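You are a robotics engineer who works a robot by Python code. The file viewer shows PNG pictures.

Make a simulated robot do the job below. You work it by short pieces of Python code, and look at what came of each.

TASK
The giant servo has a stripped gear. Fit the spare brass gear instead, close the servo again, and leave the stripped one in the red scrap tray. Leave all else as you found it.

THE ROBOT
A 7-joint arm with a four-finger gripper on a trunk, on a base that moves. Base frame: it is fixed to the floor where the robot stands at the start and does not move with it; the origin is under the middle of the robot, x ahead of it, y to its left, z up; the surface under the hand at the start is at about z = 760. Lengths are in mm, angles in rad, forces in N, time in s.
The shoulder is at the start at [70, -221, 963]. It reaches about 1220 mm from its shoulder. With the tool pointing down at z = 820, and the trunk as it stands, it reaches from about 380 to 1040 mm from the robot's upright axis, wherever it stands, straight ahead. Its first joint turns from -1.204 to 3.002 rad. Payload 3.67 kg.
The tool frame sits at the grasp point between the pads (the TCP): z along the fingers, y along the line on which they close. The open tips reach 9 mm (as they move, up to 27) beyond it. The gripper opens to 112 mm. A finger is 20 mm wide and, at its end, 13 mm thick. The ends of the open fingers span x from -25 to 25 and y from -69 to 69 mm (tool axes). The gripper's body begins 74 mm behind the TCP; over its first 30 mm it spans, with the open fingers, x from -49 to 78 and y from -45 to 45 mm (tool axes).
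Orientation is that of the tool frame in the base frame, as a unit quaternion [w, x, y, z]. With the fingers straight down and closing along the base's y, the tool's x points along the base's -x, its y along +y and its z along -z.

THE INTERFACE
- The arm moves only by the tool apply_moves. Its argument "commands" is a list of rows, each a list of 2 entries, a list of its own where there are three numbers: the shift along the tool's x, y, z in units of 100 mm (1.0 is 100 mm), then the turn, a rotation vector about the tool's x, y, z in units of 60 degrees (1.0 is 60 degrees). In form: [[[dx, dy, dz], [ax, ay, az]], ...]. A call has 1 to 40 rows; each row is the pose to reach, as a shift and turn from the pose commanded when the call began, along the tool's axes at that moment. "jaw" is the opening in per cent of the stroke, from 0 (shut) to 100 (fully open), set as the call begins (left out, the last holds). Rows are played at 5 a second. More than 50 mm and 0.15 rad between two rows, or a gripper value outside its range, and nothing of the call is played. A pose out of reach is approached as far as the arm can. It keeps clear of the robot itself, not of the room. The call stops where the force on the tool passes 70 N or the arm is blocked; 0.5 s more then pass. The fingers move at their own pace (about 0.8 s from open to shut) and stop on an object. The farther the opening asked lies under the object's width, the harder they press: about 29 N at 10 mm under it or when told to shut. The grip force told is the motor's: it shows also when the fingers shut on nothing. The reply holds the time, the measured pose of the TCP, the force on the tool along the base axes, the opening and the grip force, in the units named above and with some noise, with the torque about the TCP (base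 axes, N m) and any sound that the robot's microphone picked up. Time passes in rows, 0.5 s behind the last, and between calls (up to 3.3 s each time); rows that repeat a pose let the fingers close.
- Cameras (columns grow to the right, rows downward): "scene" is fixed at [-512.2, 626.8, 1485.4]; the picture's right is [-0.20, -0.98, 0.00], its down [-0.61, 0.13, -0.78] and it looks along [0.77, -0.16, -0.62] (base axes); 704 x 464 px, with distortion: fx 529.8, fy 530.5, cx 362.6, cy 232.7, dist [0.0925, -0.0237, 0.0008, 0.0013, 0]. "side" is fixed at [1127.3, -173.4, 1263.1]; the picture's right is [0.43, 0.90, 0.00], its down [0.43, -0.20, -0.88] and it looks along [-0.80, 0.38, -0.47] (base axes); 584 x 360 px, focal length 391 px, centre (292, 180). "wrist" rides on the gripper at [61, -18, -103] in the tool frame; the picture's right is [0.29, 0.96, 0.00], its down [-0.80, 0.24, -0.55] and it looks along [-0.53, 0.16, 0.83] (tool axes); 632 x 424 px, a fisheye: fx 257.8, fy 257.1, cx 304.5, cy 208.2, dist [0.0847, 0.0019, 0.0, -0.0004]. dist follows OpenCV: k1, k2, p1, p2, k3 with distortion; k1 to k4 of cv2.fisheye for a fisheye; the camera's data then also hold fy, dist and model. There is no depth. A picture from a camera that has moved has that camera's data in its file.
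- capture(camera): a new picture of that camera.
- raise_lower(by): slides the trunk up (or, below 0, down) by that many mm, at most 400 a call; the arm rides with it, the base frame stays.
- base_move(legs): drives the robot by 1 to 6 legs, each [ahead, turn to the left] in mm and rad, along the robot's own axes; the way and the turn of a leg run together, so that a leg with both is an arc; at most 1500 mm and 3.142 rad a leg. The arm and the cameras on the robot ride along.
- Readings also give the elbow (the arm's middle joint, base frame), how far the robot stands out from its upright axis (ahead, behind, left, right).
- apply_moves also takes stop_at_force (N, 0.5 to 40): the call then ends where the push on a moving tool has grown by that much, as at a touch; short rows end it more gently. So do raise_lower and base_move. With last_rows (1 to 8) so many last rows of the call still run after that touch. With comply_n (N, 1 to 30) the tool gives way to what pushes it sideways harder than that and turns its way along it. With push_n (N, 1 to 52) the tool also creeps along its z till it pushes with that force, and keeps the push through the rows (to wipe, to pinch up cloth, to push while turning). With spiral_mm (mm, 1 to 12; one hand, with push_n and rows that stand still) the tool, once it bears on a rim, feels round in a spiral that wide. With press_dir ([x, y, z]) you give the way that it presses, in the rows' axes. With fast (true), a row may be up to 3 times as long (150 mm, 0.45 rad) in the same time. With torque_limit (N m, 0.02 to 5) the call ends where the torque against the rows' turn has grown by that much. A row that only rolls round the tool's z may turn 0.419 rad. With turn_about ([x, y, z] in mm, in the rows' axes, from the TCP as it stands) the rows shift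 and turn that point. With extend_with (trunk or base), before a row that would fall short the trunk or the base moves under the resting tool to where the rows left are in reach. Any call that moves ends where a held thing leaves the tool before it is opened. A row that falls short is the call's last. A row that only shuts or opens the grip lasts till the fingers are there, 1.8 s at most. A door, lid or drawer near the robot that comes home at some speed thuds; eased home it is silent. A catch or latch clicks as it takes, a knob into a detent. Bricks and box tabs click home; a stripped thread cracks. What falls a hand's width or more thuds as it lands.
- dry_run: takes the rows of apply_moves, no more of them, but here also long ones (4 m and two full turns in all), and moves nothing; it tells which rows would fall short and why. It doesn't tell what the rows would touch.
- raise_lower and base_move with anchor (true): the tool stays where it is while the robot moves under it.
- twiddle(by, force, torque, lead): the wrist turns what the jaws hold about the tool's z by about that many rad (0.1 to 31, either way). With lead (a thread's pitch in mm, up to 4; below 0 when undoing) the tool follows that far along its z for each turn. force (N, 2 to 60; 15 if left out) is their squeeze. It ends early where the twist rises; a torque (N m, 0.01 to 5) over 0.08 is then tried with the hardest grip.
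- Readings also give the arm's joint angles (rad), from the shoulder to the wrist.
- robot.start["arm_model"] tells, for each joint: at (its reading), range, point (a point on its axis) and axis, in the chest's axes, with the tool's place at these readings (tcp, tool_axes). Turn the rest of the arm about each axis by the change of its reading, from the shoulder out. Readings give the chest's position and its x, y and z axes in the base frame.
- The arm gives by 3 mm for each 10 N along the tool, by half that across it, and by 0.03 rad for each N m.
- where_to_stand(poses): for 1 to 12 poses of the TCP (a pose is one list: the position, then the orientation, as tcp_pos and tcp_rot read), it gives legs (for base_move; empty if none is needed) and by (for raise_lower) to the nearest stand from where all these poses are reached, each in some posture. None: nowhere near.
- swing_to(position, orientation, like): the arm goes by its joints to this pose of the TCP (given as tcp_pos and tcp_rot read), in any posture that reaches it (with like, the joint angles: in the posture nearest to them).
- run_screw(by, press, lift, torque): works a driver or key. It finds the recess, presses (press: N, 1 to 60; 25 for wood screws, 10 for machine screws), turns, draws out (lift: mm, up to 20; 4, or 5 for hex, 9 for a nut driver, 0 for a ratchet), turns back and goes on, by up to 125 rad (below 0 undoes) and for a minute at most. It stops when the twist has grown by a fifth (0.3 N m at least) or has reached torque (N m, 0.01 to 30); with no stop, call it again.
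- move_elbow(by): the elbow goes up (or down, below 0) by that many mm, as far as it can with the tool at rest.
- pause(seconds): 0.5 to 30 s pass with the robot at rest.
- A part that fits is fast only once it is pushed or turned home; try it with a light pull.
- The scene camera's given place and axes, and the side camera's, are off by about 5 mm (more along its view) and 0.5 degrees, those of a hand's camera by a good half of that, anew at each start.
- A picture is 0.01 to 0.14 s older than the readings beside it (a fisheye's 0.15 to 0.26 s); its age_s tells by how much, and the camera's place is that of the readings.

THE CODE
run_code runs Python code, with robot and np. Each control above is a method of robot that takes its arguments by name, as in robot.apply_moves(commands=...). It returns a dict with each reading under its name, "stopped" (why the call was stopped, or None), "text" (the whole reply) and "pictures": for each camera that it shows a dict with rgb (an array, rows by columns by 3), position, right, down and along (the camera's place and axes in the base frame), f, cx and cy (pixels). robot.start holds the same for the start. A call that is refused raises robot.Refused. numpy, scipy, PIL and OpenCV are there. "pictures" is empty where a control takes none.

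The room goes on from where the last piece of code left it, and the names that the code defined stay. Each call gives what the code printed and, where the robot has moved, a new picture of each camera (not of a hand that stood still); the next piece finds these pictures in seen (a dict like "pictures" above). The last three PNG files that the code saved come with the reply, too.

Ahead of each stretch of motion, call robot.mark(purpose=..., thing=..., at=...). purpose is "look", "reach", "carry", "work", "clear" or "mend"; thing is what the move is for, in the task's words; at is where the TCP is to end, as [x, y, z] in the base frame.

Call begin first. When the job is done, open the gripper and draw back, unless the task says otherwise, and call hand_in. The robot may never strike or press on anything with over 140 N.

Request:
begin()

```text
The code runs in /workdir/runs/start0.
time_s: 0.0
tcp_pos: [371.4, 235.7, 1000.6]
tcp_rot: [0.0, 0.0, 1.0, 0.0]
contact_force: [0.4, -0.2, 0.8]
moment: [0.01, 0.02, -0.01]
opening: 112.0
grasp_force: 0.1
joint angles: [2.189, 0.082, 1.646, 1.991, 2.185, 1.435, -1.251]
elbow: [495.7, -229.4, 1265.7]
trunk travel left (down, up): [-411.0, 429.0]
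robot x, y, heading: [-0.8, -0.4, -0.002]
stands out: [588.0, 280.0, 314.0, 306.0]
chest position: [0.2, 0.3, 962.9]
chest axes: [[1.0, 0.0, -0.0002], [0.0, 1.0, 0.0001], [0.0002, -0.0001, 1.0]]
at 0 s; pictures: scene, wrist, side
```

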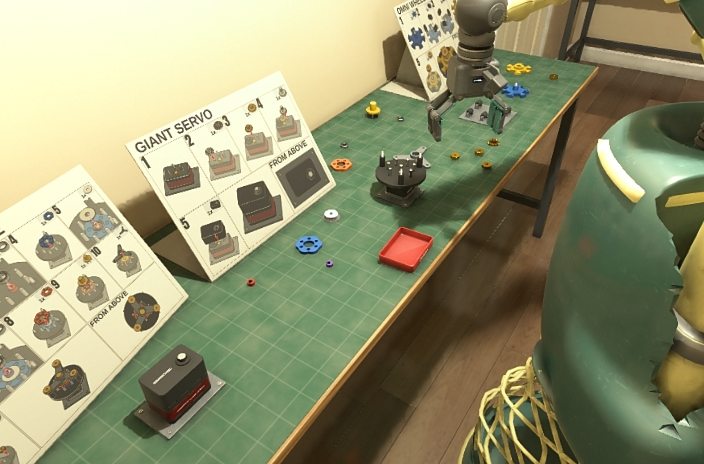

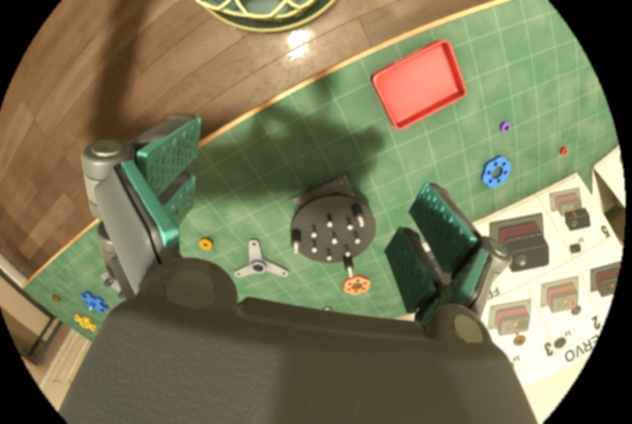

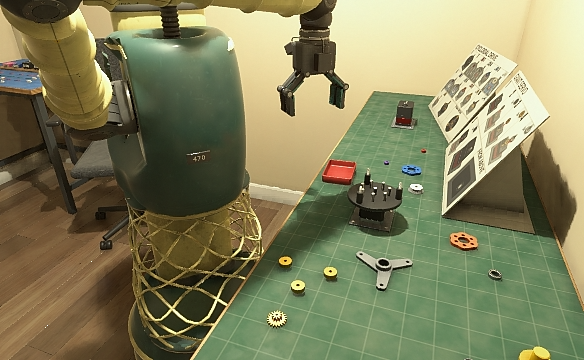

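```python
from PIL import Image
import cv2, json
print(robot.start.keys())
P=robot.start['pictures']
for k,v in P.items():
    print(k,{a:(b if a!='rgb' else b.shape) for a,b in v.items()})
print(robot.start['arm_model'])
def crop(img,box,s,name):
    im=Image.fromarray(img).crop(box)
    im=im.resize((int(im.width*s),int(im.height*s)),Image.LANCZOS)
    im.save(name)
crop(P['scene']['rgb'],(115,60,345,290),5,'a.png')
crop(P['scene']['rgb'],(100,320,250,450),7,'b.png')
crop(P['scene']['rgb'],(320,0,620,220),4,'c.png')
```

```text
dict_keys(['stopped', 'text', 'time_s', 'tcp_pos', 'tcp_rot', 'contact_force', 'moment', 'opening', 'grasp_force', 'joint angles', 'elbow', 'trunk travel left (down, up)', 'robot x, y, heading', 'stands out', 'chest position', 'chest axes', 'pictures', 'arm_model'])
scene {'position': array([-512.2,  626.8, 1485.4]), 'right': array([-0.2032, -0.9791,  0.    ]), 'down': array([-0.6081,  0.1262, -0.7838]), 'along': array([ 0.7674, -0.1592, -0.6211]), 'f': 529.8, 'cx': 362.6, 'cy': 232.7, 'fy': 530.5, 'dist': array([ 0.0925, -0.0237,  0.0008,  0.0013,  0.    ]), 'model': 'radial', 'age_s': 0.096, 'rgb': (464, 704, 3)}
wrist {'position': array([ 311.2,  217.6, 1103.3]), 'right': array([-2.881e-01,  9.576e-01,  9.000e-04]), 'down': array([0.7977, 0.2394, 0.5535]), 'along': array([ 0.5299,  0.1602, -0.8328]), 'f': 257.8, 'cx': 304.5, 'cy': 208.2, 'fy': 257.1, 'dist': array([ 0.0847,  0.0019,  0.    , -0.0004]), 'model': 'fisheye', 'age_s': 0.194, 'rgb': (424, 632, 3)}
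side {'position': array([1127.3, -173.4, 1263.1]), 'right': array([0.4294, 0.9031, 0.    ]), 'down': array([ 0.4255, -0.2023, -0.882 ]), 'along': array([-0.7966,  0.3787, -0.4712]), 'f': 390.6, 'cx': 292.0, 'cy': 180.0, 'age_s': 0.109, 'rgb': (360, 584, 3)}
{'at': [2.18794, 0.08203, 1.64637, 1.99177, 2.1848, 1.43431, -1.25088], 'range': [[-1.15192, 2.96706], [-0.40143, 2.56563], [-2.56563, 2.56563], [0.03491, 2.51327], [-2.86234, 2.86234], [-2.00713, 2.00713], [-3.00197, 3.00197]], 'point': [[69.8, -136.1, 0.1], [69.8, -221.4, 0.1], [196.6, -234.1, 90.1], [493.3, -227.6, 304.1], [473.0, -71.1, 304.0], [371.4, 235.9, 259.4], [371.4, 235.9, 204.4]], 'axis': [[0.0, -1.0, 0.0001], [0.5788, -0.0001, -0.8155], [0.8127, -0.0819, 0.5769], [-0.5822, -0.0752, 0.8096], [-0.3112, 0.9405, -0.1365], [-0.9494, -0.3142, -0.0002], [0.0003, -0.0004, -1.0]], 'slides': [False, False, False, False, False, False, False], 'tcp': [371.4, 235.8, 37.9], 'tool_axes': [[-1.0, 0.0002, -0.0003], [0.0002, 1.0, -0.0004], [0.0003, -0.0004, -1.0]]}
at 0 s; pictures: a.png, b.png, c.png
```

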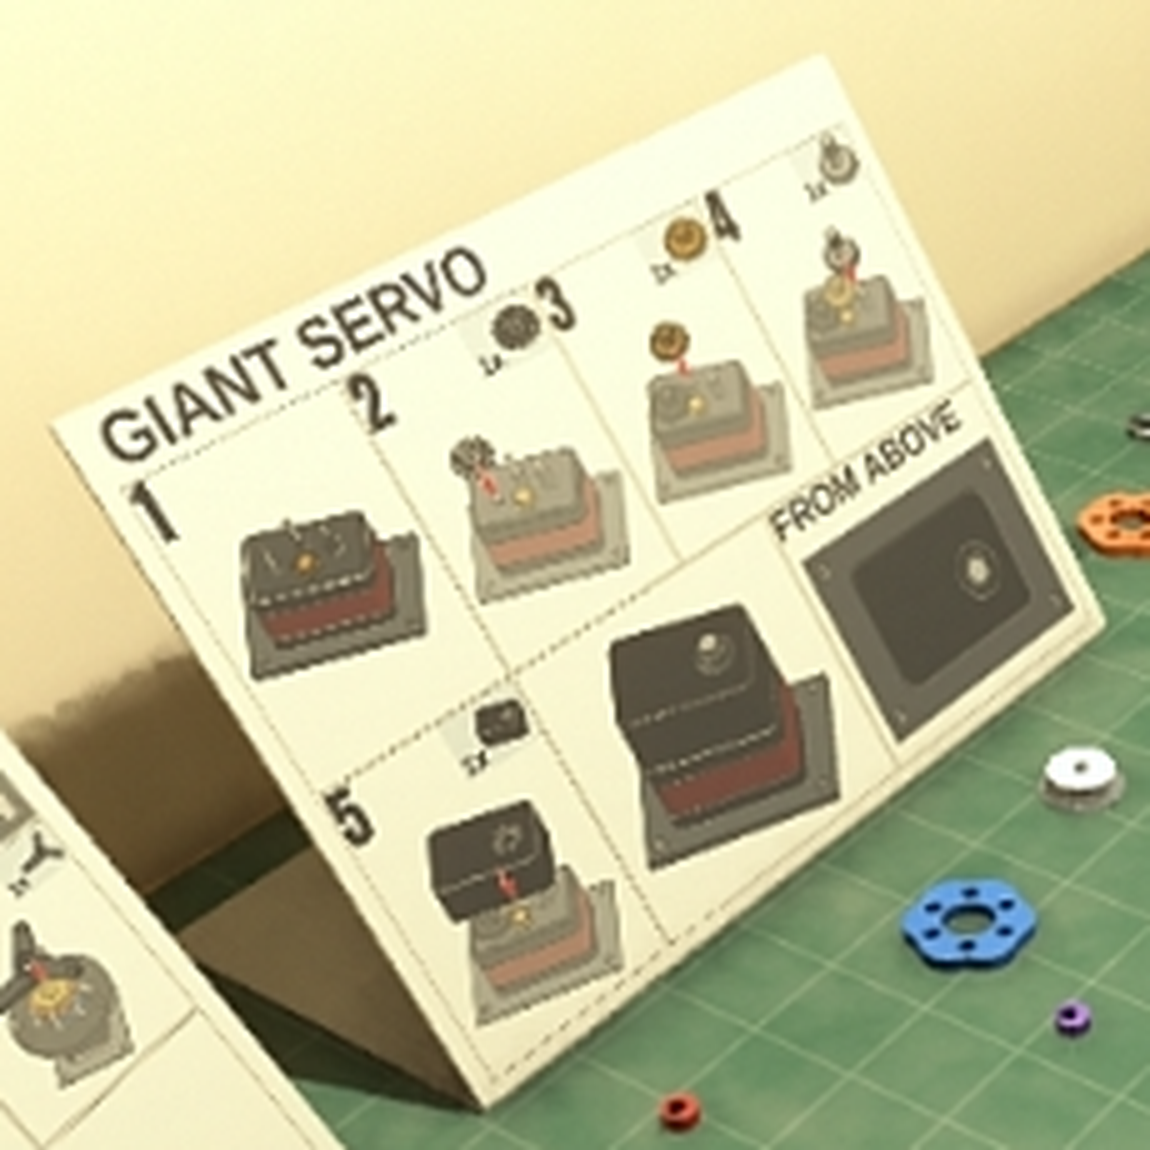

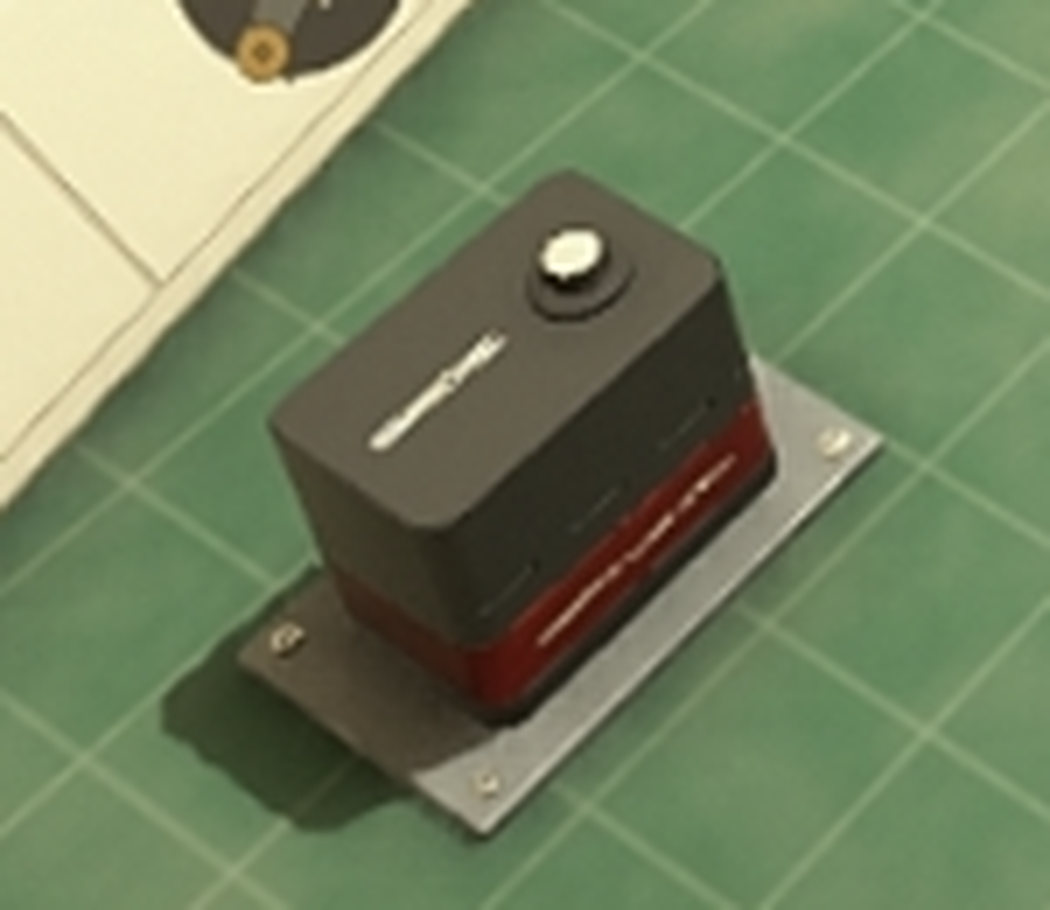

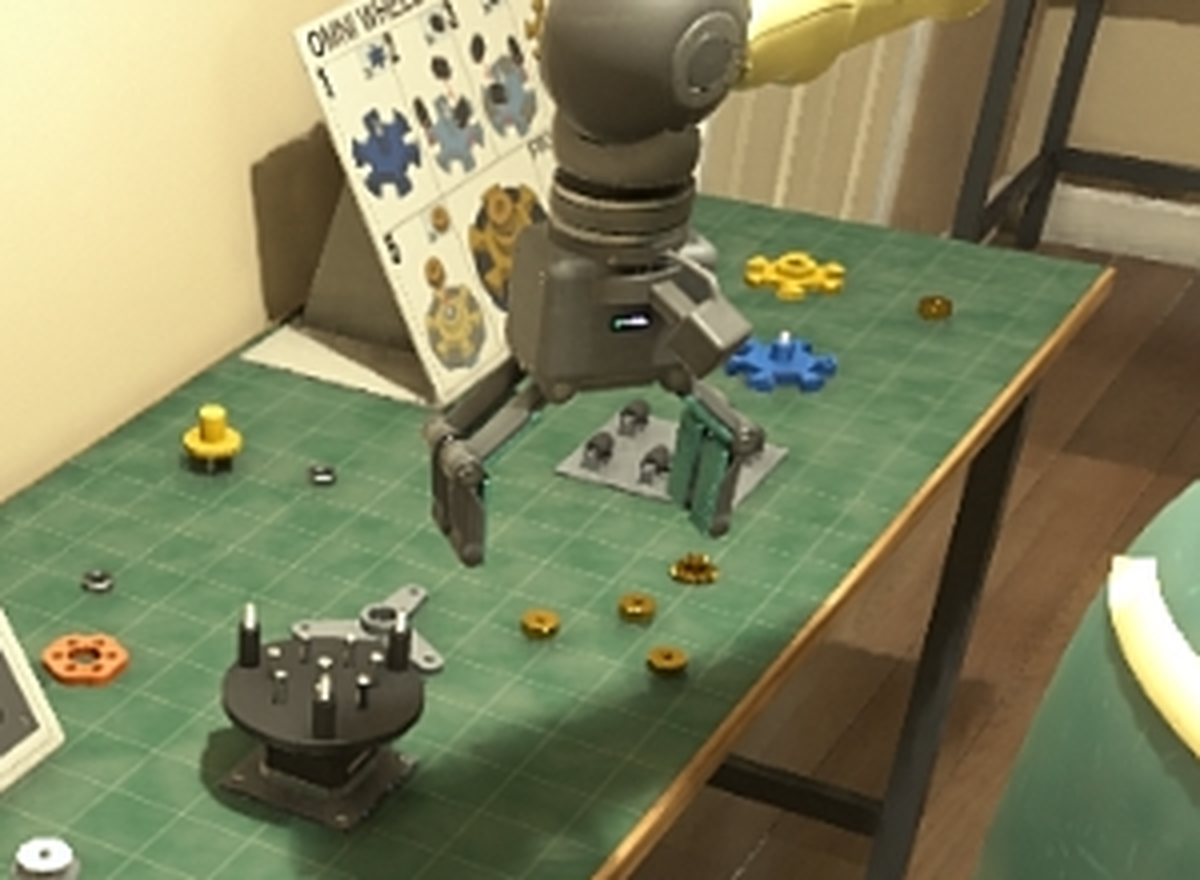

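```python
from scipy.spatial.transform import Rotation as Rot
def Kof(c): return np.array([[c['f'],0,c['cx']],[0,c.get('fy',c['f']),c['cy']],[0,0,1.]])
def Rof(c): return np.array([c['right'],c['down'],c['along']]).T
def ray(c,u,v):
    p=np.array([[[u,v]]],float)
    if c.get('model')=='fisheye':
        # iterative, valid beyond 90 deg
        x=(u-c['cx'])/c['f'];y=(v-c['cy'])/c['fy'];rd=np.hypot(x,y);k=c['dist'];t=rd
        for _ in range(30):
            t=t-(t*(1+k[0]*t**2+k[1]*t**4+k[2]*t**6+k[3]*t**8)-rd)/(1+3*k[0]*t**2+5*k[1]*t**4+7*k[2]*t**6+9*k[3]*t**8)
        d=np.array([np.sin(t)*x/max(rd,1e-9),np.sin(t)*y/max(rd,1e-9),np.cos(t)])
    else:
        q=cv2.undistortPoints(p,Kof(c),np.array(c.get('dist',np.zeros(5)),float))[0,0]
        d=np.array([q[0],q[1],1.])
    d=Rof(c)@d
    return d/np.linalg.norm(d)
def onz(c,u,v,z):
    d=ray(c,u,v);o=np.array(c['position']);return o+d*(z-o[2])/d[2]
def proj(c,X):
    X=np.atleast_2d(np.array(X,float));Y=(X-c['position'])@Rof(c)
    if c.get('model')=='fisheye':
        r=np.hypot(Y[:,0],Y[:,1]);t=np.arctan2(r,Y[:,2]);k=c['dist']
        td=t*(1+k[0]*t**2+k[1]*t**4+k[2]*t**6+k[3]*t**8);s=td/np.maximum(r,1e-9)
        return np.c_[c['f']*Y[:,0]*s+c['cx'],c['fy']*Y[:,1]*s+c['cy']]
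    x=Y[:,0]/Y[:,2];y=Y[:,1]/Y[:,2];k=np.array(c.get('dist',np.zeros(5)));r2=x*x+y*y
    g=1+k[0]*r2+k[1]*r2**2+k[4]*r2**3
    xd=x*g+2*k[2]*x*y+k[3]*(r2+2*x*x);yd=y*g+k[2]*(r2+2*y*y)+2*k[3]*x*y
    return np.c_[c['f']*xd+c['cx'],c.get('fy',c['f'])*yd+c['cy']]
def tri(obs):
    A=np.zeros((3,3));b=np.zeros(3);L=[]
    for c,u,v in obs:
        d=ray(c,u,v);M=np.eye(3)-np.outer(d,d);A+=M;b+=M@c['position'];L.append((M,c['position']))
    X=np.linalg.solve(A,b)
    return X,[round(float(np.linalg.norm(M@(X-o))),1) for M,o in L]
def avg(cam,n=6):
    L=[robot.capture(camera=cam) for _ in range(n)]
    L=[l['pictures'][cam] for l in L]
    c=dict(L[-1]);c['rgb']=np.mean([l['rgb'].astype(float) for l in L],0).round().astype(np.uint8)
    for k in ['position','right','down','along']: c[k]=np.mean([l[k] for l in L],0)
    return c
def plane(c,o,ex,ey,w,h,s,name=None,gain=1,gamma=1):
    # rectified view: o centre; ex to the right, ey up; w,h in mm; s px/mm
    xs=(np.arange(int(w*s))+.5)/s-w/2;ys=h/2-(np.arange(int(h*s))+.5)/s
    X,Y=np.meshgrid(xs,ys);Pp=np.array(o)+X.reshape(-1,1)*np.array(ex)+Y.reshape(-1,1)*np.array(ey)
    uv=proj(c,Pp).reshape(*X.shape,2).astype(np.float32)
    im=cv2.remap(c['rgb'],uv[...,0],uv[...,1],cv2.INTER_CUBIC)
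    im=(255*np.clip(gain*im/255.,0,1)**gamma).astype(np.uint8)
    if name: Image.fromarray(im).save(name)
    return im
np.set_printoptions(precision=2,suppress=True)
S0=avg('scene');D0=avg('side');W0=avg('wrist')
print(robot.capture(camera='side')['text'])
crop(D0['rgb'],(250,230,370,340),8,'a.png')
crop(D0['rgb'],(310,80,470,240),6,'b.png')
plane(S0,[450,350,760],[1,0,0],[0,1,0],1800,1800,.6,'c.png')
for n,a,b in [('servo shaft',(181.7,356),(406,101)),('tray',(406,247),(339,171)),('gear',(493.5,142),(276,318)),('blue',(308.7,244),(412,170)),('orange',(341.5,164.5),(463.5,240))]:
    print(n,tri([(S0,*a),(D0,*b)]))
```

```text
taken
servo shaft (array([ 50.63, 791.46, 844.58]), [5.8, 5.8])
tray (array([304.07, 363.98, 771.26]), [0.6, 0.6])
gear (array([703.4 ,   1.62, 761.97]), [2.3, 2.3])
blue (array([371.19, 563.83, 760.57]), [2.4, 2.4])
orange (array([678.54, 438.53, 761.35]), [2.6, 2.6])
at 0 s; pictures: a.png, b.png, c.png
```

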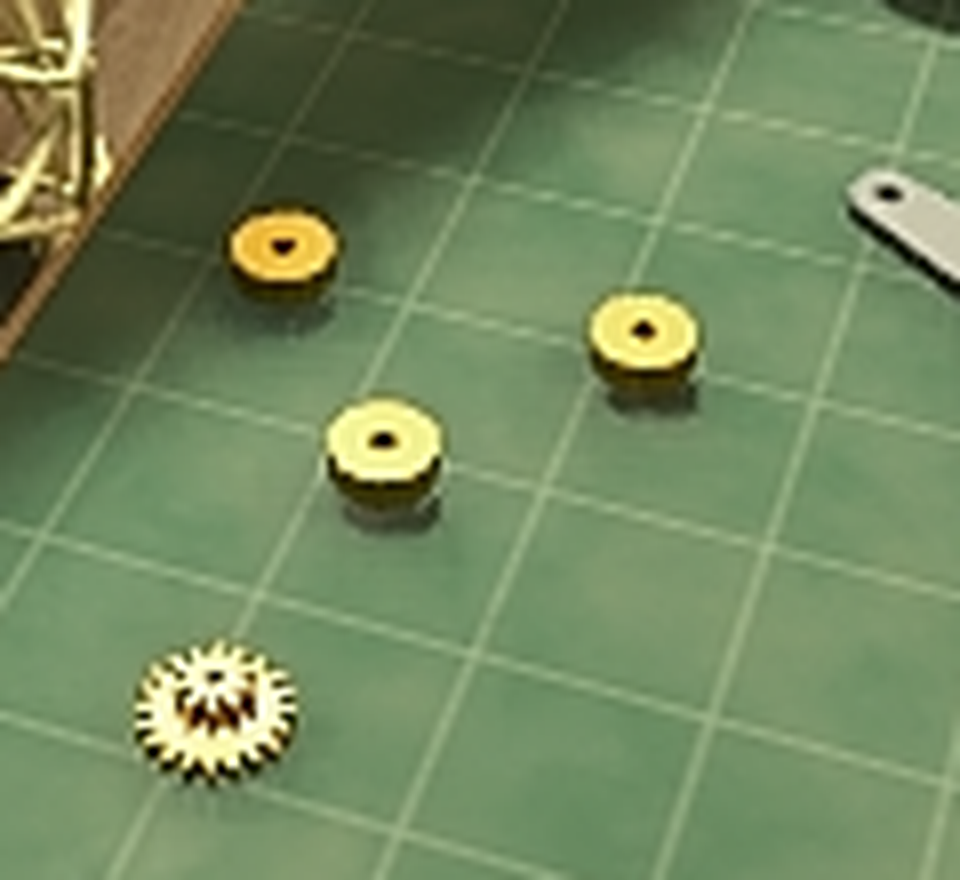

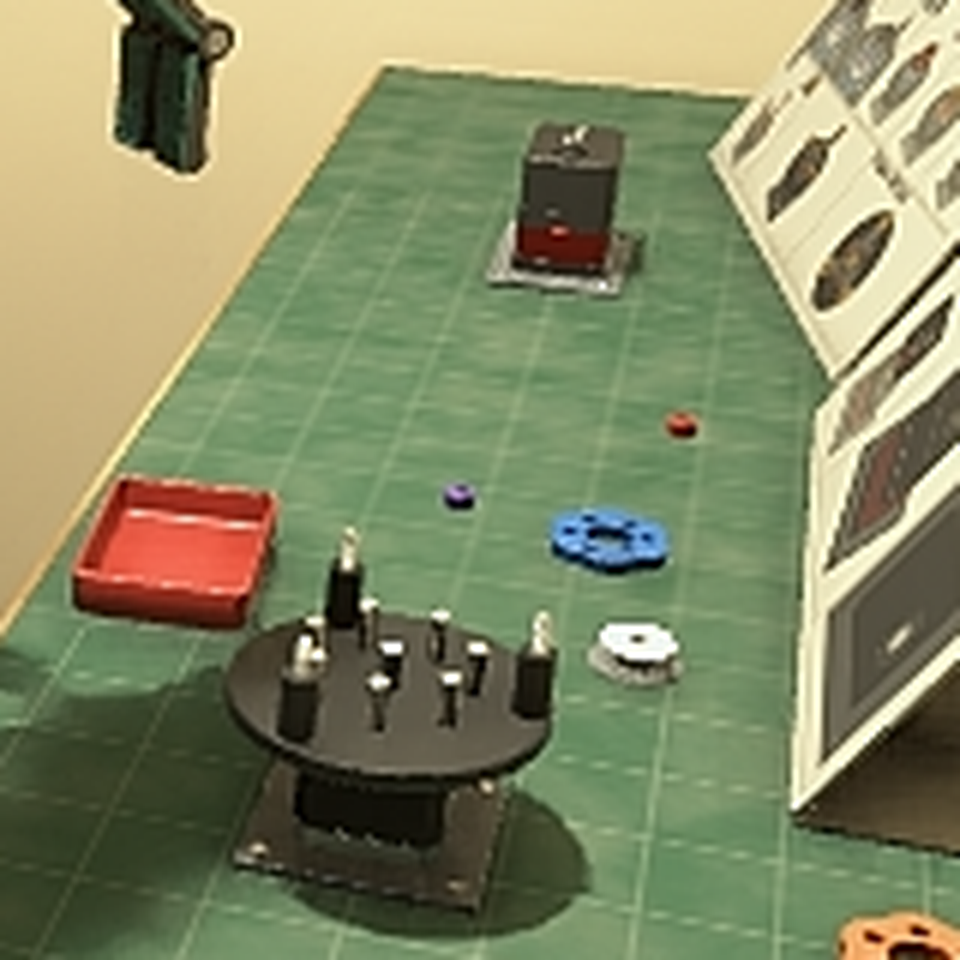

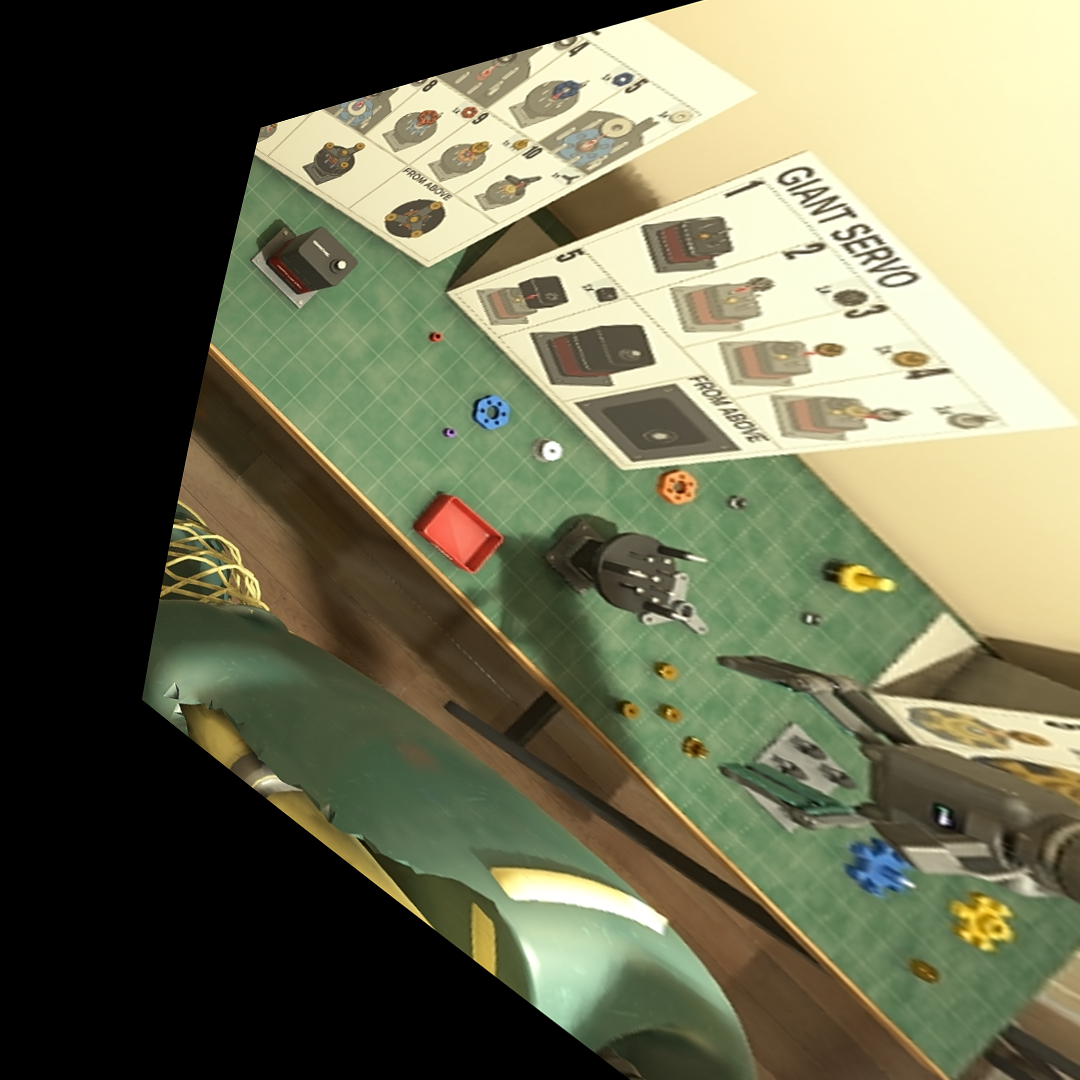

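```python
# board corners in scene
def sc(x,y,box=(115,60),s=5): return (box[0]+x/s-.5,box[1]+y/s-.5)
BL=onz(S0,*sc(485,1108),760);BR=onz(S0,*sc(1103,622),760)
print(BL,BR,np.linalg.norm(BR-BL))
TL,e=tri([(S0,*sc(48,425)),(D0,520,70)]);print(TL,e)
TR,e=tri([(S0,*sc(822,55)),(D0,550,116)]);print(TR,e)
ex=(BR-BL)/np.linalg.norm(BR-BL);ey=(TL+TR-BL-BR)/2;ey-=ex*(ey@ex);h=np.linalg.norm(ey);ey/=h
print(ex,ey,h)
Bc=(BL+BR)/2+ey*h/2;Bex,Bey=ex,ey
S0=avg('scene',16);W0=avg('wrist',12)
plane(S0,Bc,ex,ey,440,320,3,'a.png')
plane(W0,Bc,ex,ey,440,320,3,'b.png')
def s2(x,y): return sc(x,y,(100,320),7)
for p in [(237,658),(482,835),(883,438)]: print('plate',onz(S0,*s2(*p),764))
for z in (835,840,845,850):
    print(z,[onz(S0,*s2(*p),z)[:2] for p in [(262,425),(432,540),(730,268),(566,162),(572,252)]])
crop(avg('side',12)['rgb'],(385,90,425,135),20,'c.png')
```

```text
[294.85 762.57 760.  ] [589.48 468.25 760.  ] 416.4470406295735
[ 403.02  870.53 1017.81] [3.9, 3.9]
[ 693.44  574.22 1017.96] [3.0, 3.0]
[ 0.71 -0.71  0.  ] [0.36 0.36 0.86] 298.65995944872105
plate [ 20.51 869.6  764.  ]
plate [-33.49 815.2  764.  ]
plate [ 46.94 735.18 764.  ]
835 [array([ 23.07, 848.15]), array([-12.94, 811.9 ]), array([ 43.06, 756.55]), array([ 80.62, 792.57]), array([ 54.8 , 789.68])]
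840 [array([ 18.95, 846.45]), array([-16.78, 810.48]), array([ 38.79, 755.55]), array([ 76.07, 791.3 ]), array([ 50.44, 788.42])]
845 [array([ 14.84, 844.75]), array([-20.62, 809.05]), array([ 34.52, 754.55]), array([ 71.51, 790.02]), array([ 46.09, 787.17])]
850 [array([ 10.72, 843.05]), array([-24.46, 807.63]), array([ 30.25, 753.55]), array([ 66.95, 788.75]), array([ 41.73, 785.92])]
at 0 s; pictures: a.png, b.png, c.png
```

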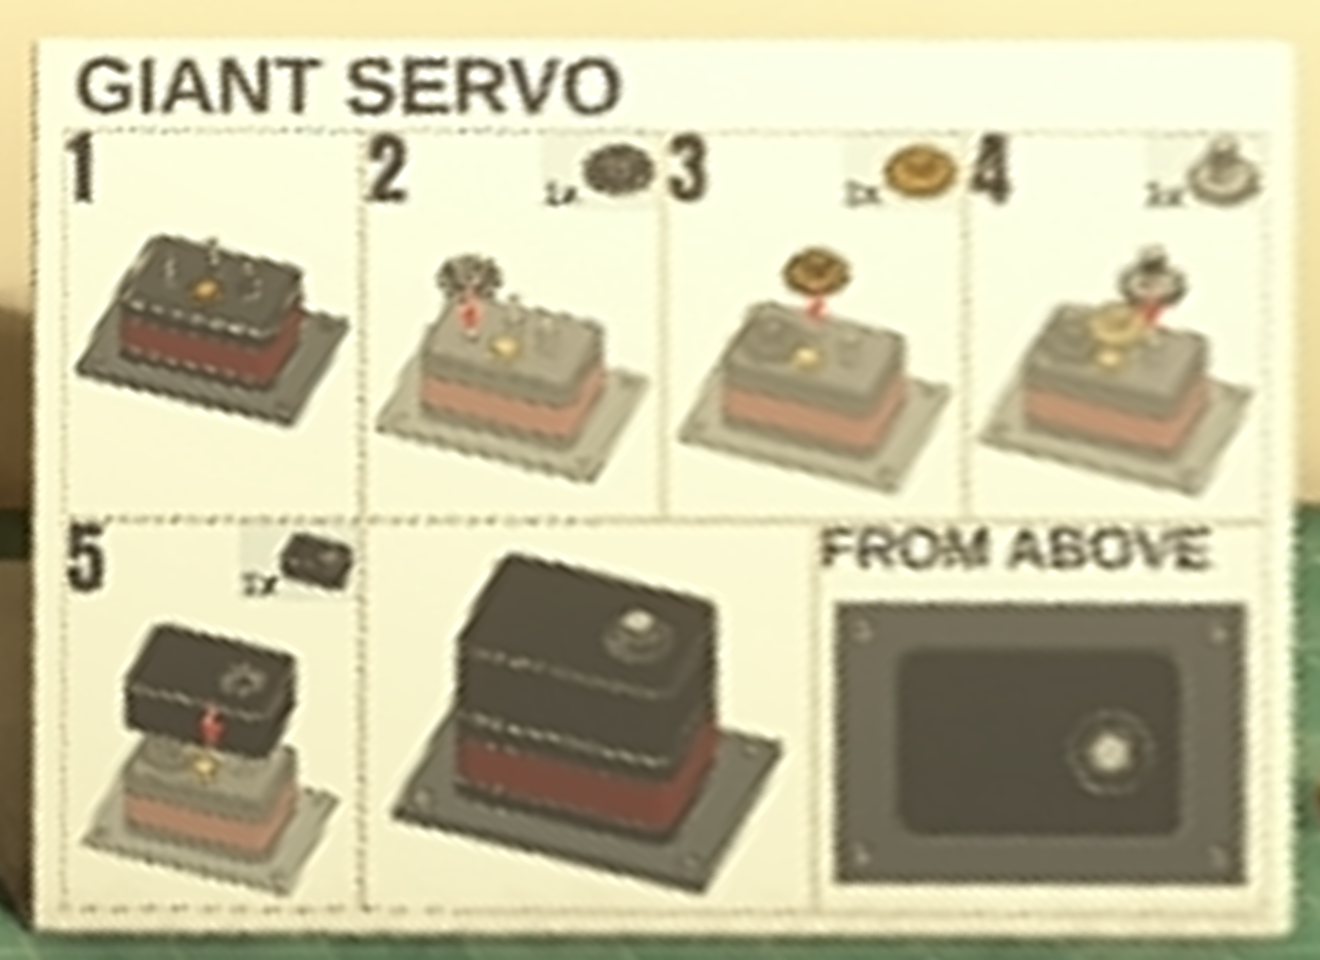

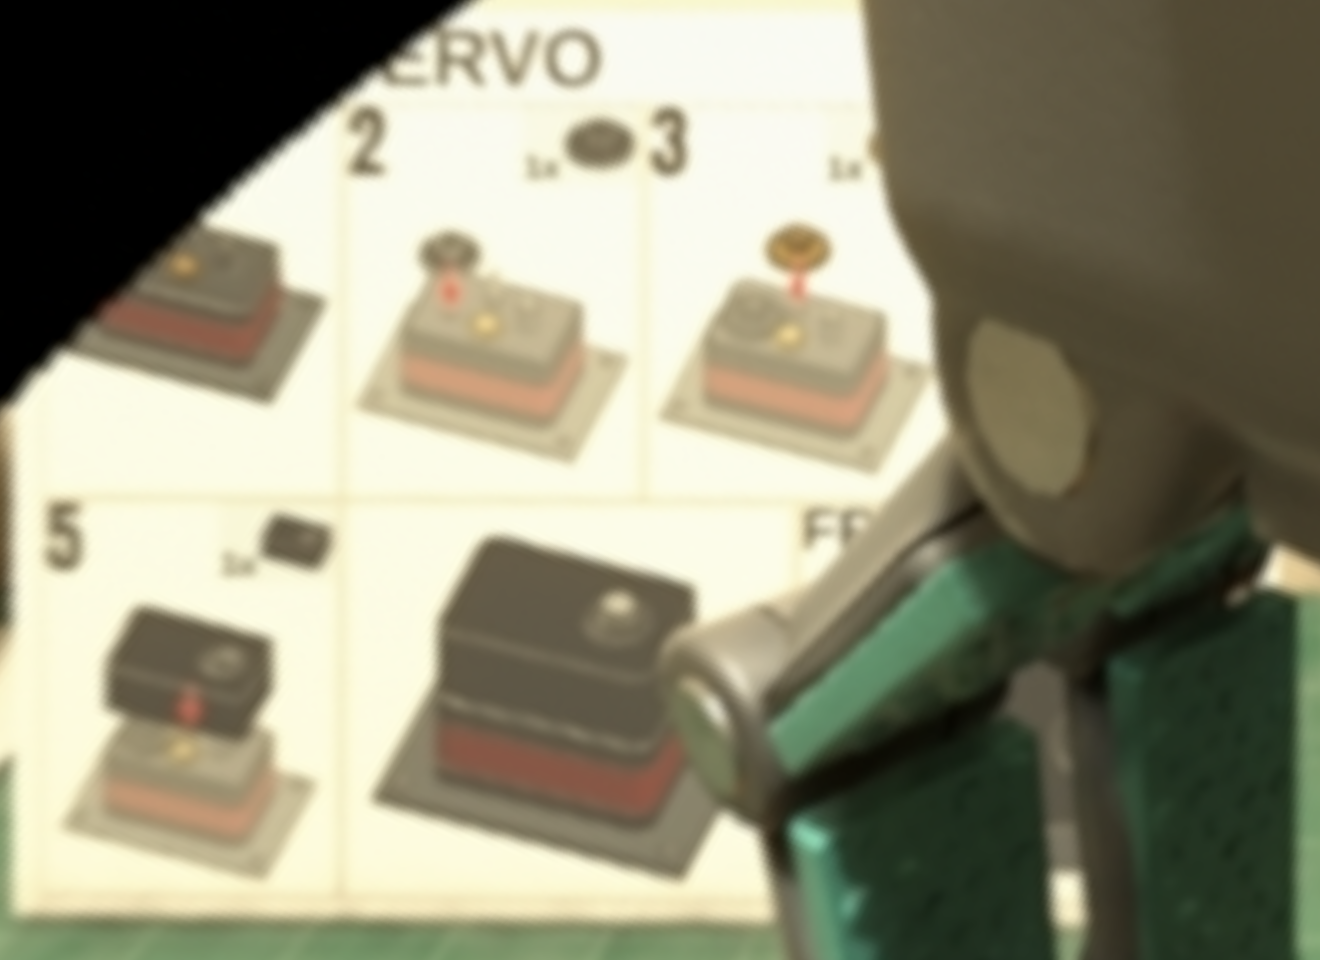

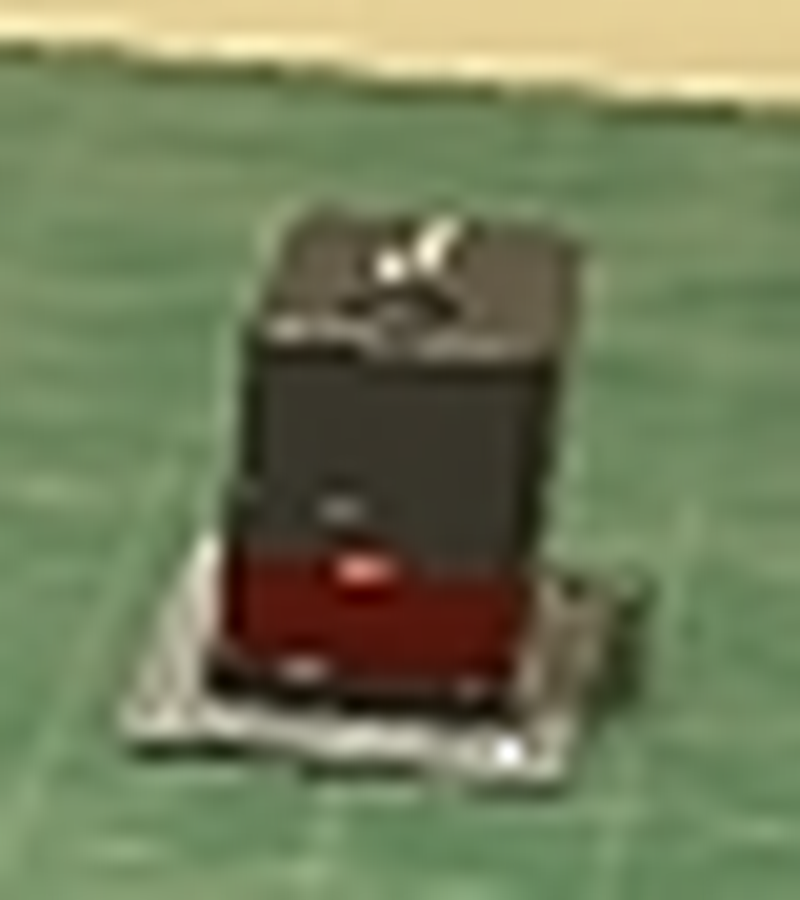

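```python
U=np.array([1,-1,0])/2**.5;V=np.array([1,1,0])/2**.5;Z=np.array([0,0,1.])
def B(u,v,z): return u*U+v*V+z*Z
def toB(p): p=np.array(p);return np.array([p@U,p@V,p@Z]).T
def Rdown(a):
    # tool x points at base azimuth a (deg), z down
    a=np.radians(a);x=np.array([np.cos(a),np.sin(a),0]);z=-Z;return np.array([x,np.cross(z,x),z]).T
def q_of(R): q=Rot.from_matrix(R).as_quat();return [float(q[3]),*map(float,q[:3])]
def R_of(q): return Rot.from_quat([*q[1:],q[0]]).as_matrix()
D0=avg('side',12)
crop(D0['rgb'],(265,20,365,125),9,'a.png')
crop(S0['rgb'],(415,50,525,150),9,'b.png')
crop(W0['rgb'],(60,90,540,350),3,'c.png')
for a in (135,225,315):
    poses=[[34,802,820]+q_of(Rdown(a)),[34,802,920]+q_of(Rdown(a)),[304,364,790]+q_of(Rdown(a)),[703,2,780]+q_of(Rdown(180))]
    print(a,robot.where_to_stand(poses=poses))
print(toB([34,802,0]),toB([703,2,0]),toB([304,364,0]))
```

```text
135 {'stopped': None, 'text': 'legs: [[0.0, -0.983], [-270.4, 0.0], [0.0, 1.506]]\nby: 0.0', 'legs': [[0.0, -0.983], [-270.4, 0.0], [0.0, 1.506]], 'by': 0.0, 'pictures': {}}
225 {'stopped': None, 'text': 'legs: [[0.0, -0.983], [-270.4, 0.0], [0.0, 1.506]]\nby: 0.0', 'legs': [[0.0, -0.983], [-270.4, 0.0], [0.0, 1.506]], 'by': 0.0, 'pictures': {}}
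315 {'stopped': None, 'text': 'legs: [[0.0, -0.983], [-270.4, 0.0], [0.0, 1.506]]\nby: 0.0', 'legs': [[0.0, -0.983], [-270.4, 0.0], [0.0, 1.506]], 'by': 0.0, 'pictures': {}}
[-543.06  591.14    0.  ] [495.68 498.51   0.  ] [-42.43 472.35   0.  ]
at 0 s; pictures: scene, wrist, side, a.png, b.png, c.png
```

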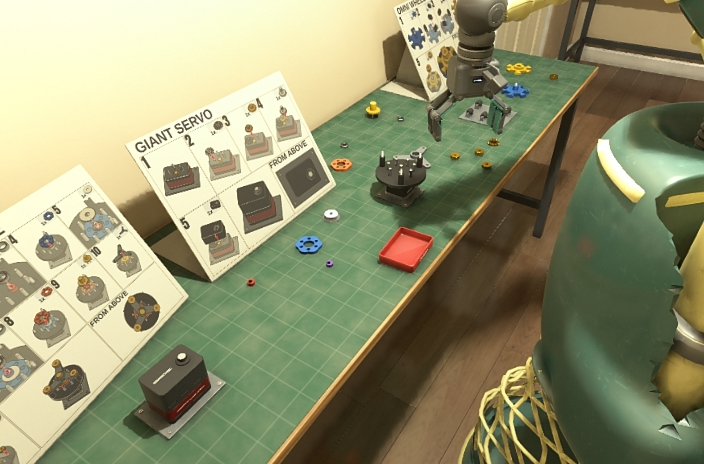

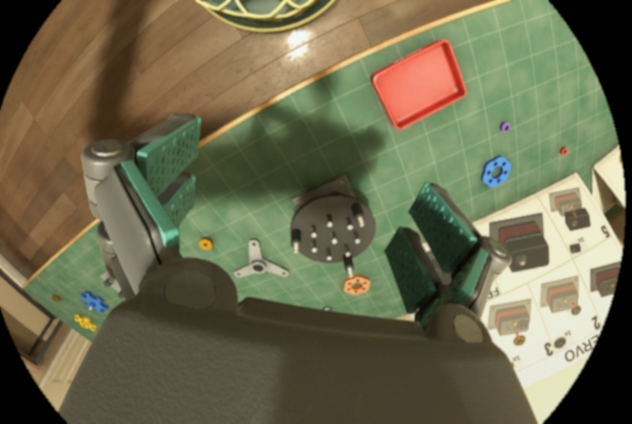

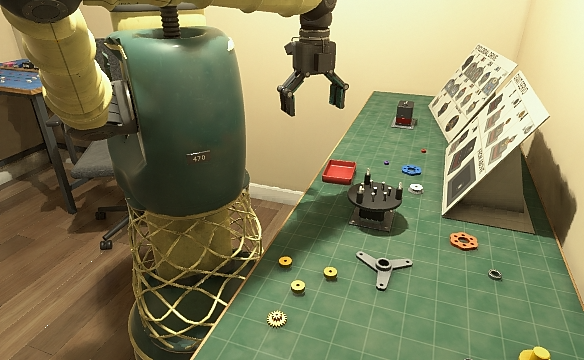

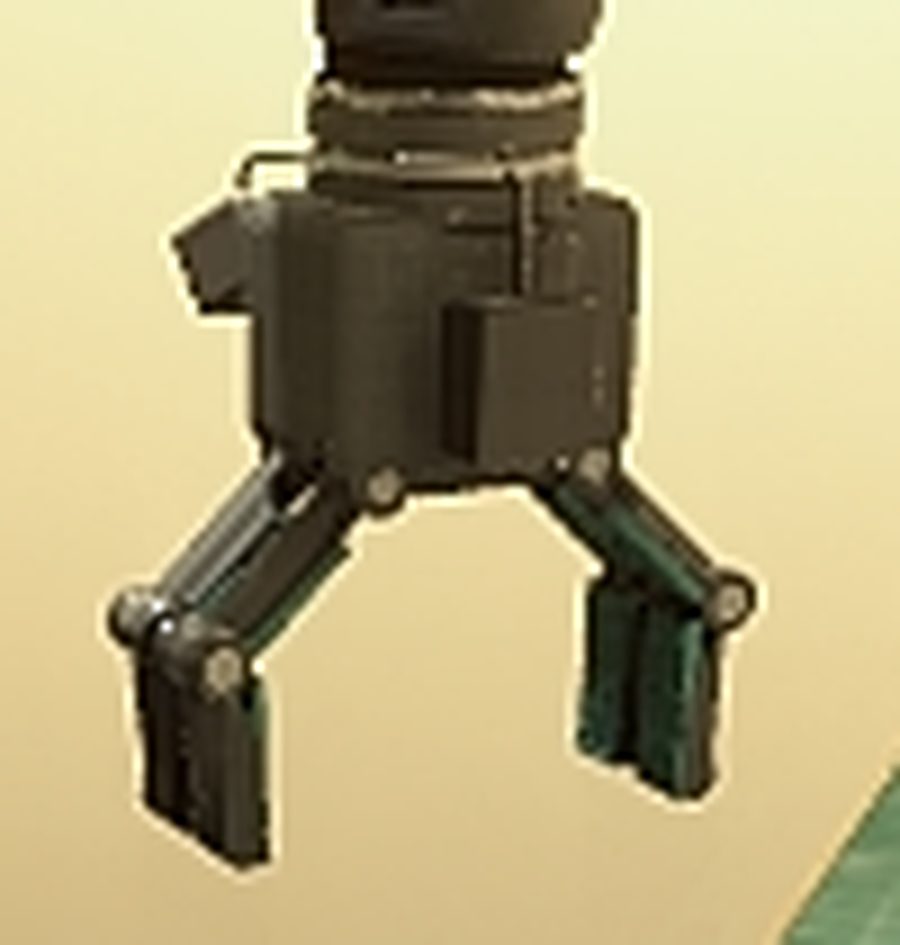

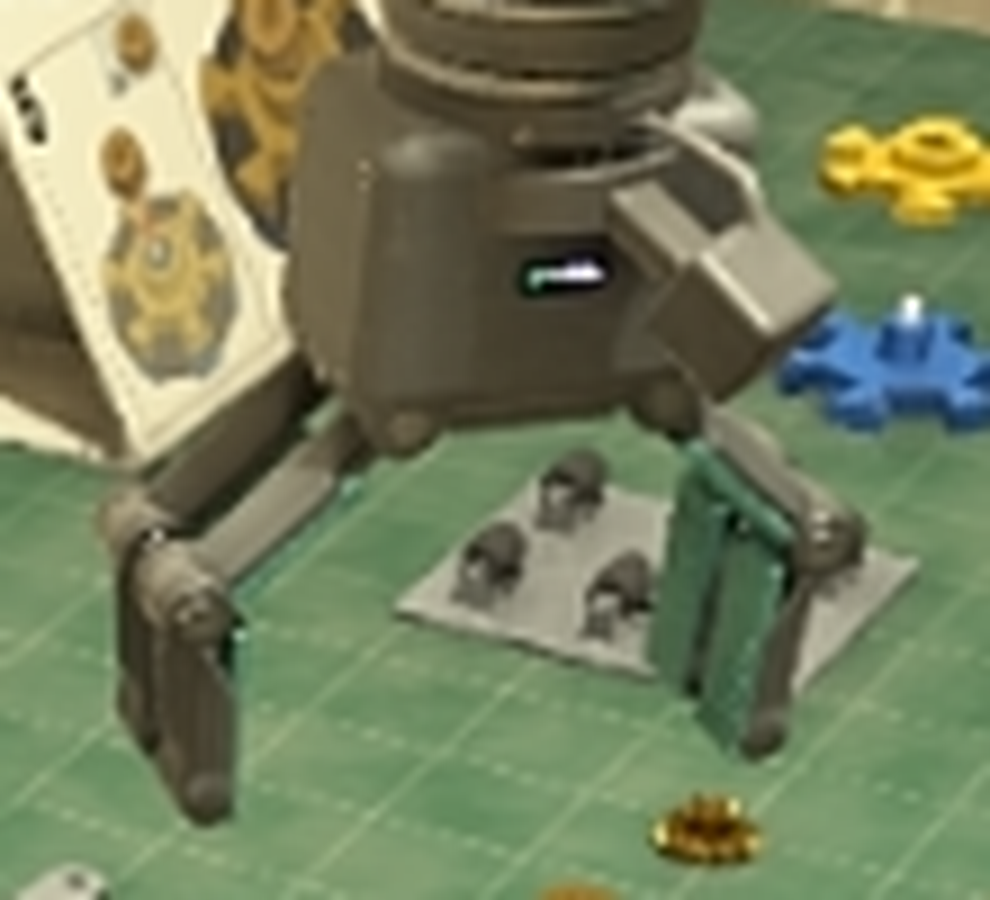

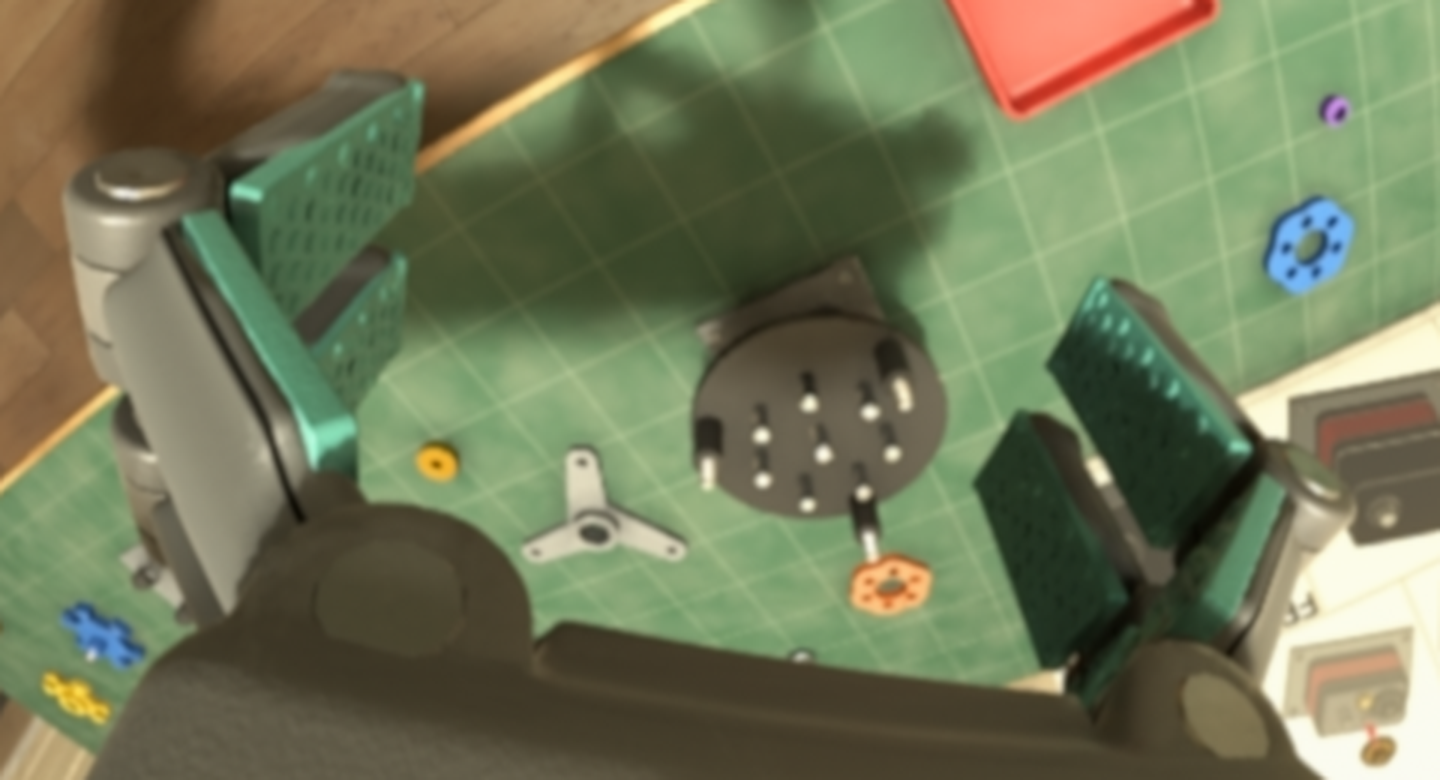

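```python
st=robot.start
def camtool(c,p,R):
    d=dict(c);d['position']=R.T@(np.array(c['position'])-p)
    for k in ['right','down','along']: d[k]=R.T@c[k]
    return d
WT=camtool(W0,np.array(st['tcp_pos']),R_of(st['tcp_rot']))
np.set_printoptions(precision=4,suppress=True)
print({k:v for k,v in WT.items() if k!='rgb'})
np.set_printoptions(precision=2,suppress=True)
def ony(c,u,v,y):
    d=ray(c,u,v);o=c['position'];return o+d*(y-o[1])/d[1]
f=lambda x,y:(60+x/3-.5,90+y/3-.5)
for p in [(1097,280),(1046,362),(1017,412),(974,487),(1243,452),(1172,562),(1040,665)]: print(ony(WT,*f(*p),56))
for p in [(423,85),(415,198),(407,257),(402,345),(260,190)]: print(ony(WT,*f(*p),-56))
AM=st['arm_model']
def fk(q):
    R=np.eye(3);t=np.zeros(3);pts=[]
    for i in range(7):
        p=np.array(AM['point'][i]);a=np.array(AM['axis'][i]);a=a/np.linalg.norm(a)
        pts.append(R@p+t)
        Ri=Rot.from_rotvec(a*(q[i]-AM['at'][i])).as_matrix()
        t=R@(p-Ri@p)+t;R=R@Ri
    return R@np.array(AM['tcp'])+t,R@np.array(AM['tool_axes']).T,np.array(pts)
from scipy.optimize import least_squares
RG=np.array(AM['range'])
def ik(p,R,q0,base,chz=963):
    Rb=Rot.from_rotvec([0,0,base[2]]).as_matrix();o=np.array([base[0],base[1],chz])
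    pc=Rb.T@(np.array(p)-o);Rc=Rb.T@R
    def r(q):
        a,b,_=fk(q);return np.r_[a-pc,300*Rot.from_matrix(b.T@Rc).as_rotvec(),3*(q-q0)]
    s=least_squares(r,np.clip(q0,RG[:,0]+.01,RG[:,1]-.01),bounds=(RG[:,0],RG[:,1]))
    return s.x,np.linalg.norm(s.fun[:6]),Rb@fk(s.x)[2][3]+o
q0=np.array(AM['at'])
for base in [(0,0,.9),(0,0,1.1),(0,0,1.3),(0,0,1.5)]:
    print(base)
    for n,p,a in [('servo',[34,802,830],135),('servo',[34,802,830],225),('servo',[34,802,830],315),('tray',[304,364,790],225),('gear',[703,2,790],225),('gear',[703,2,790],160)]:
        q,e,el=ik(p,Rdown(a),q0,base);print('  ',n,a,q,round(e,1),el)
```

```text
{'position': array([  60.2,  -18.1, -102.7]), 'right': array([ 0.2881,  0.9576, -0.0009]), 'down': array([-0.7977,  0.2394, -0.5535]), 'along': array([-0.5299,  0.1602,  0.8328]), 'f': 257.8, 'cx': 304.5, 'cy': 208.2, 'fy': 257.1, 'dist': array([ 0.0847,  0.0019,  0.    , -0.0004]), 'model': 'fisheye', 'age_s': 0.194}
[23.38 56.    5.35]
[ 5.55 56.    6.21]
[-5.82 56.    5.87]
[-24.15  56.     4.7 ]
[ 25.02  56.   -40.73]
[  7.99  56.   -43.1 ]
[-22.58  56.   -37.69]
[ 21.59 -56.    11.33]
[  1.17 -56.    13.76]
[ -9.54 -56.    12.31]
[-28.85 -56.    12.96]
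[ 23.67 -56.   -36.76]
(0, 0, 0.9)
   servo 135 [ 1.91 -0.4   1.31  1.02  2.05  1.41 -0.11] 0.1 [ 306.4   409.24 1109.83]
   servo 225 [ 1.88 -0.39  1.36  1.02  1.99  1.45 -1.67] 0.1 [ 312.4   411.86 1096.65]
   servo 315 [ 1.65 -0.33  1.66  1.16  1.57  1.63 -3.  ] 40.9 [ 353.    418.57 1004.79]
   tray 225 [ 1.97  0.58  1.29  2.34  1.78  1.31 -1.34] 0.0 [ 680.55   88.14 1128.9 ]
   gear 225 [ 1.86  1.78  1.43  2.26  1.62  1.72 -2.54] 0.1 [ 578.99 -457.11  937.87]
   gear 160 [ 1.85  1.78  1.44  2.26  1.62  1.72 -1.41] 0.1 [ 578.91 -457.23  938.44]
(0, 0, 1.1)
   servo 135 [ 2.01 -0.19  1.13  1.2   2.18  1.29 -0.05] 0.0 [ 323.96  434.05 1162.47]
   servo 225 [ 1.88 -0.14  1.32  1.2   1.96  1.42 -1.55] 0.0 [ 353.64  446.63 1108.66]
   servo 315 [ 1.63 -0.11  1.68  1.24  1.57  1.68 -3.  ] 15.5 [377.27 460.55 995.36]
   tray 225 [ 1.98  0.82  1.26  2.44  1.75  1.36 -1.26] 0.0 [ 705.97  116.57 1105.64]
   gear 225 [ 1.82  2.08  1.54  2.3   1.6   1.79 -2.6 ] 0.1 [ 552.61 -443.19  907.76]
   gear 160 [ 1.81  2.08  1.54  2.3   1.6   1.78 -1.47] 0.1 [ 552.41 -443.62  909.68]
(0, 0, 1.3)
   servo 135 [2.04 0.05 1.06 1.36 2.16 1.25 0.04] 0.0 [ 351.66  465.15 1183.39]
   servo 225 [ 1.89  0.11  1.29  1.36  1.94  1.41 -1.45] 0.0 [ 386.93  481.34 1117.3 ]
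   servo 315 [ 1.82  0.13  1.39  1.36  1.84  1.48 -3.  ] 0.1 [ 397.09  487.62 1083.7 ]
   tray 225 [ 1.99  1.06  1.25  2.51  1.76  1.45 -1.22] 11.3 [ 724.08  144.44 1068.26]
   gear 225 [ 1.8   2.37  1.62  2.31  1.59  1.84 -2.69] 0.1 [ 515.29 -422.57  884.74]
   gear 160 [ 1.8   2.37  1.62  2.31  1.59  1.83 -1.56] 0.1 [ 515.02 -423.13  886.87]
(0, 0, 1.5)
   servo 135 [2.09 0.29 0.98 1.52 2.12 1.23 0.12] 0.1 [ 376.28  495.67 1195.59]
   servo 225 [ 1.92  0.37  1.24  1.52  1.91  1.4  -1.36] 0.0 [ 413.49  514.09 1120.76]
   servo 315 [ 1.84  0.39  1.36  1.52  1.82  1.48 -2.91] 0.1 [ 423.19  520.79 1085.19]
   tray 225 [ 1.98  1.32  1.29  2.51  1.8   1.58 -1.25] 46.2 [ 730.71  171.75 1017.73]
   gear 225 [ 1.89  2.57  1.68  2.26  1.54  2.01 -2.76] 27.0 [ 510.73 -363.51  835.31]
   gear 160 [ 1.89  2.57  1.68  2.26  1.54  2.01 -1.62] 27.0 [ 510.73 -363.51  835.32]
at 0 s; pictures: none, as the robot has not moved
```

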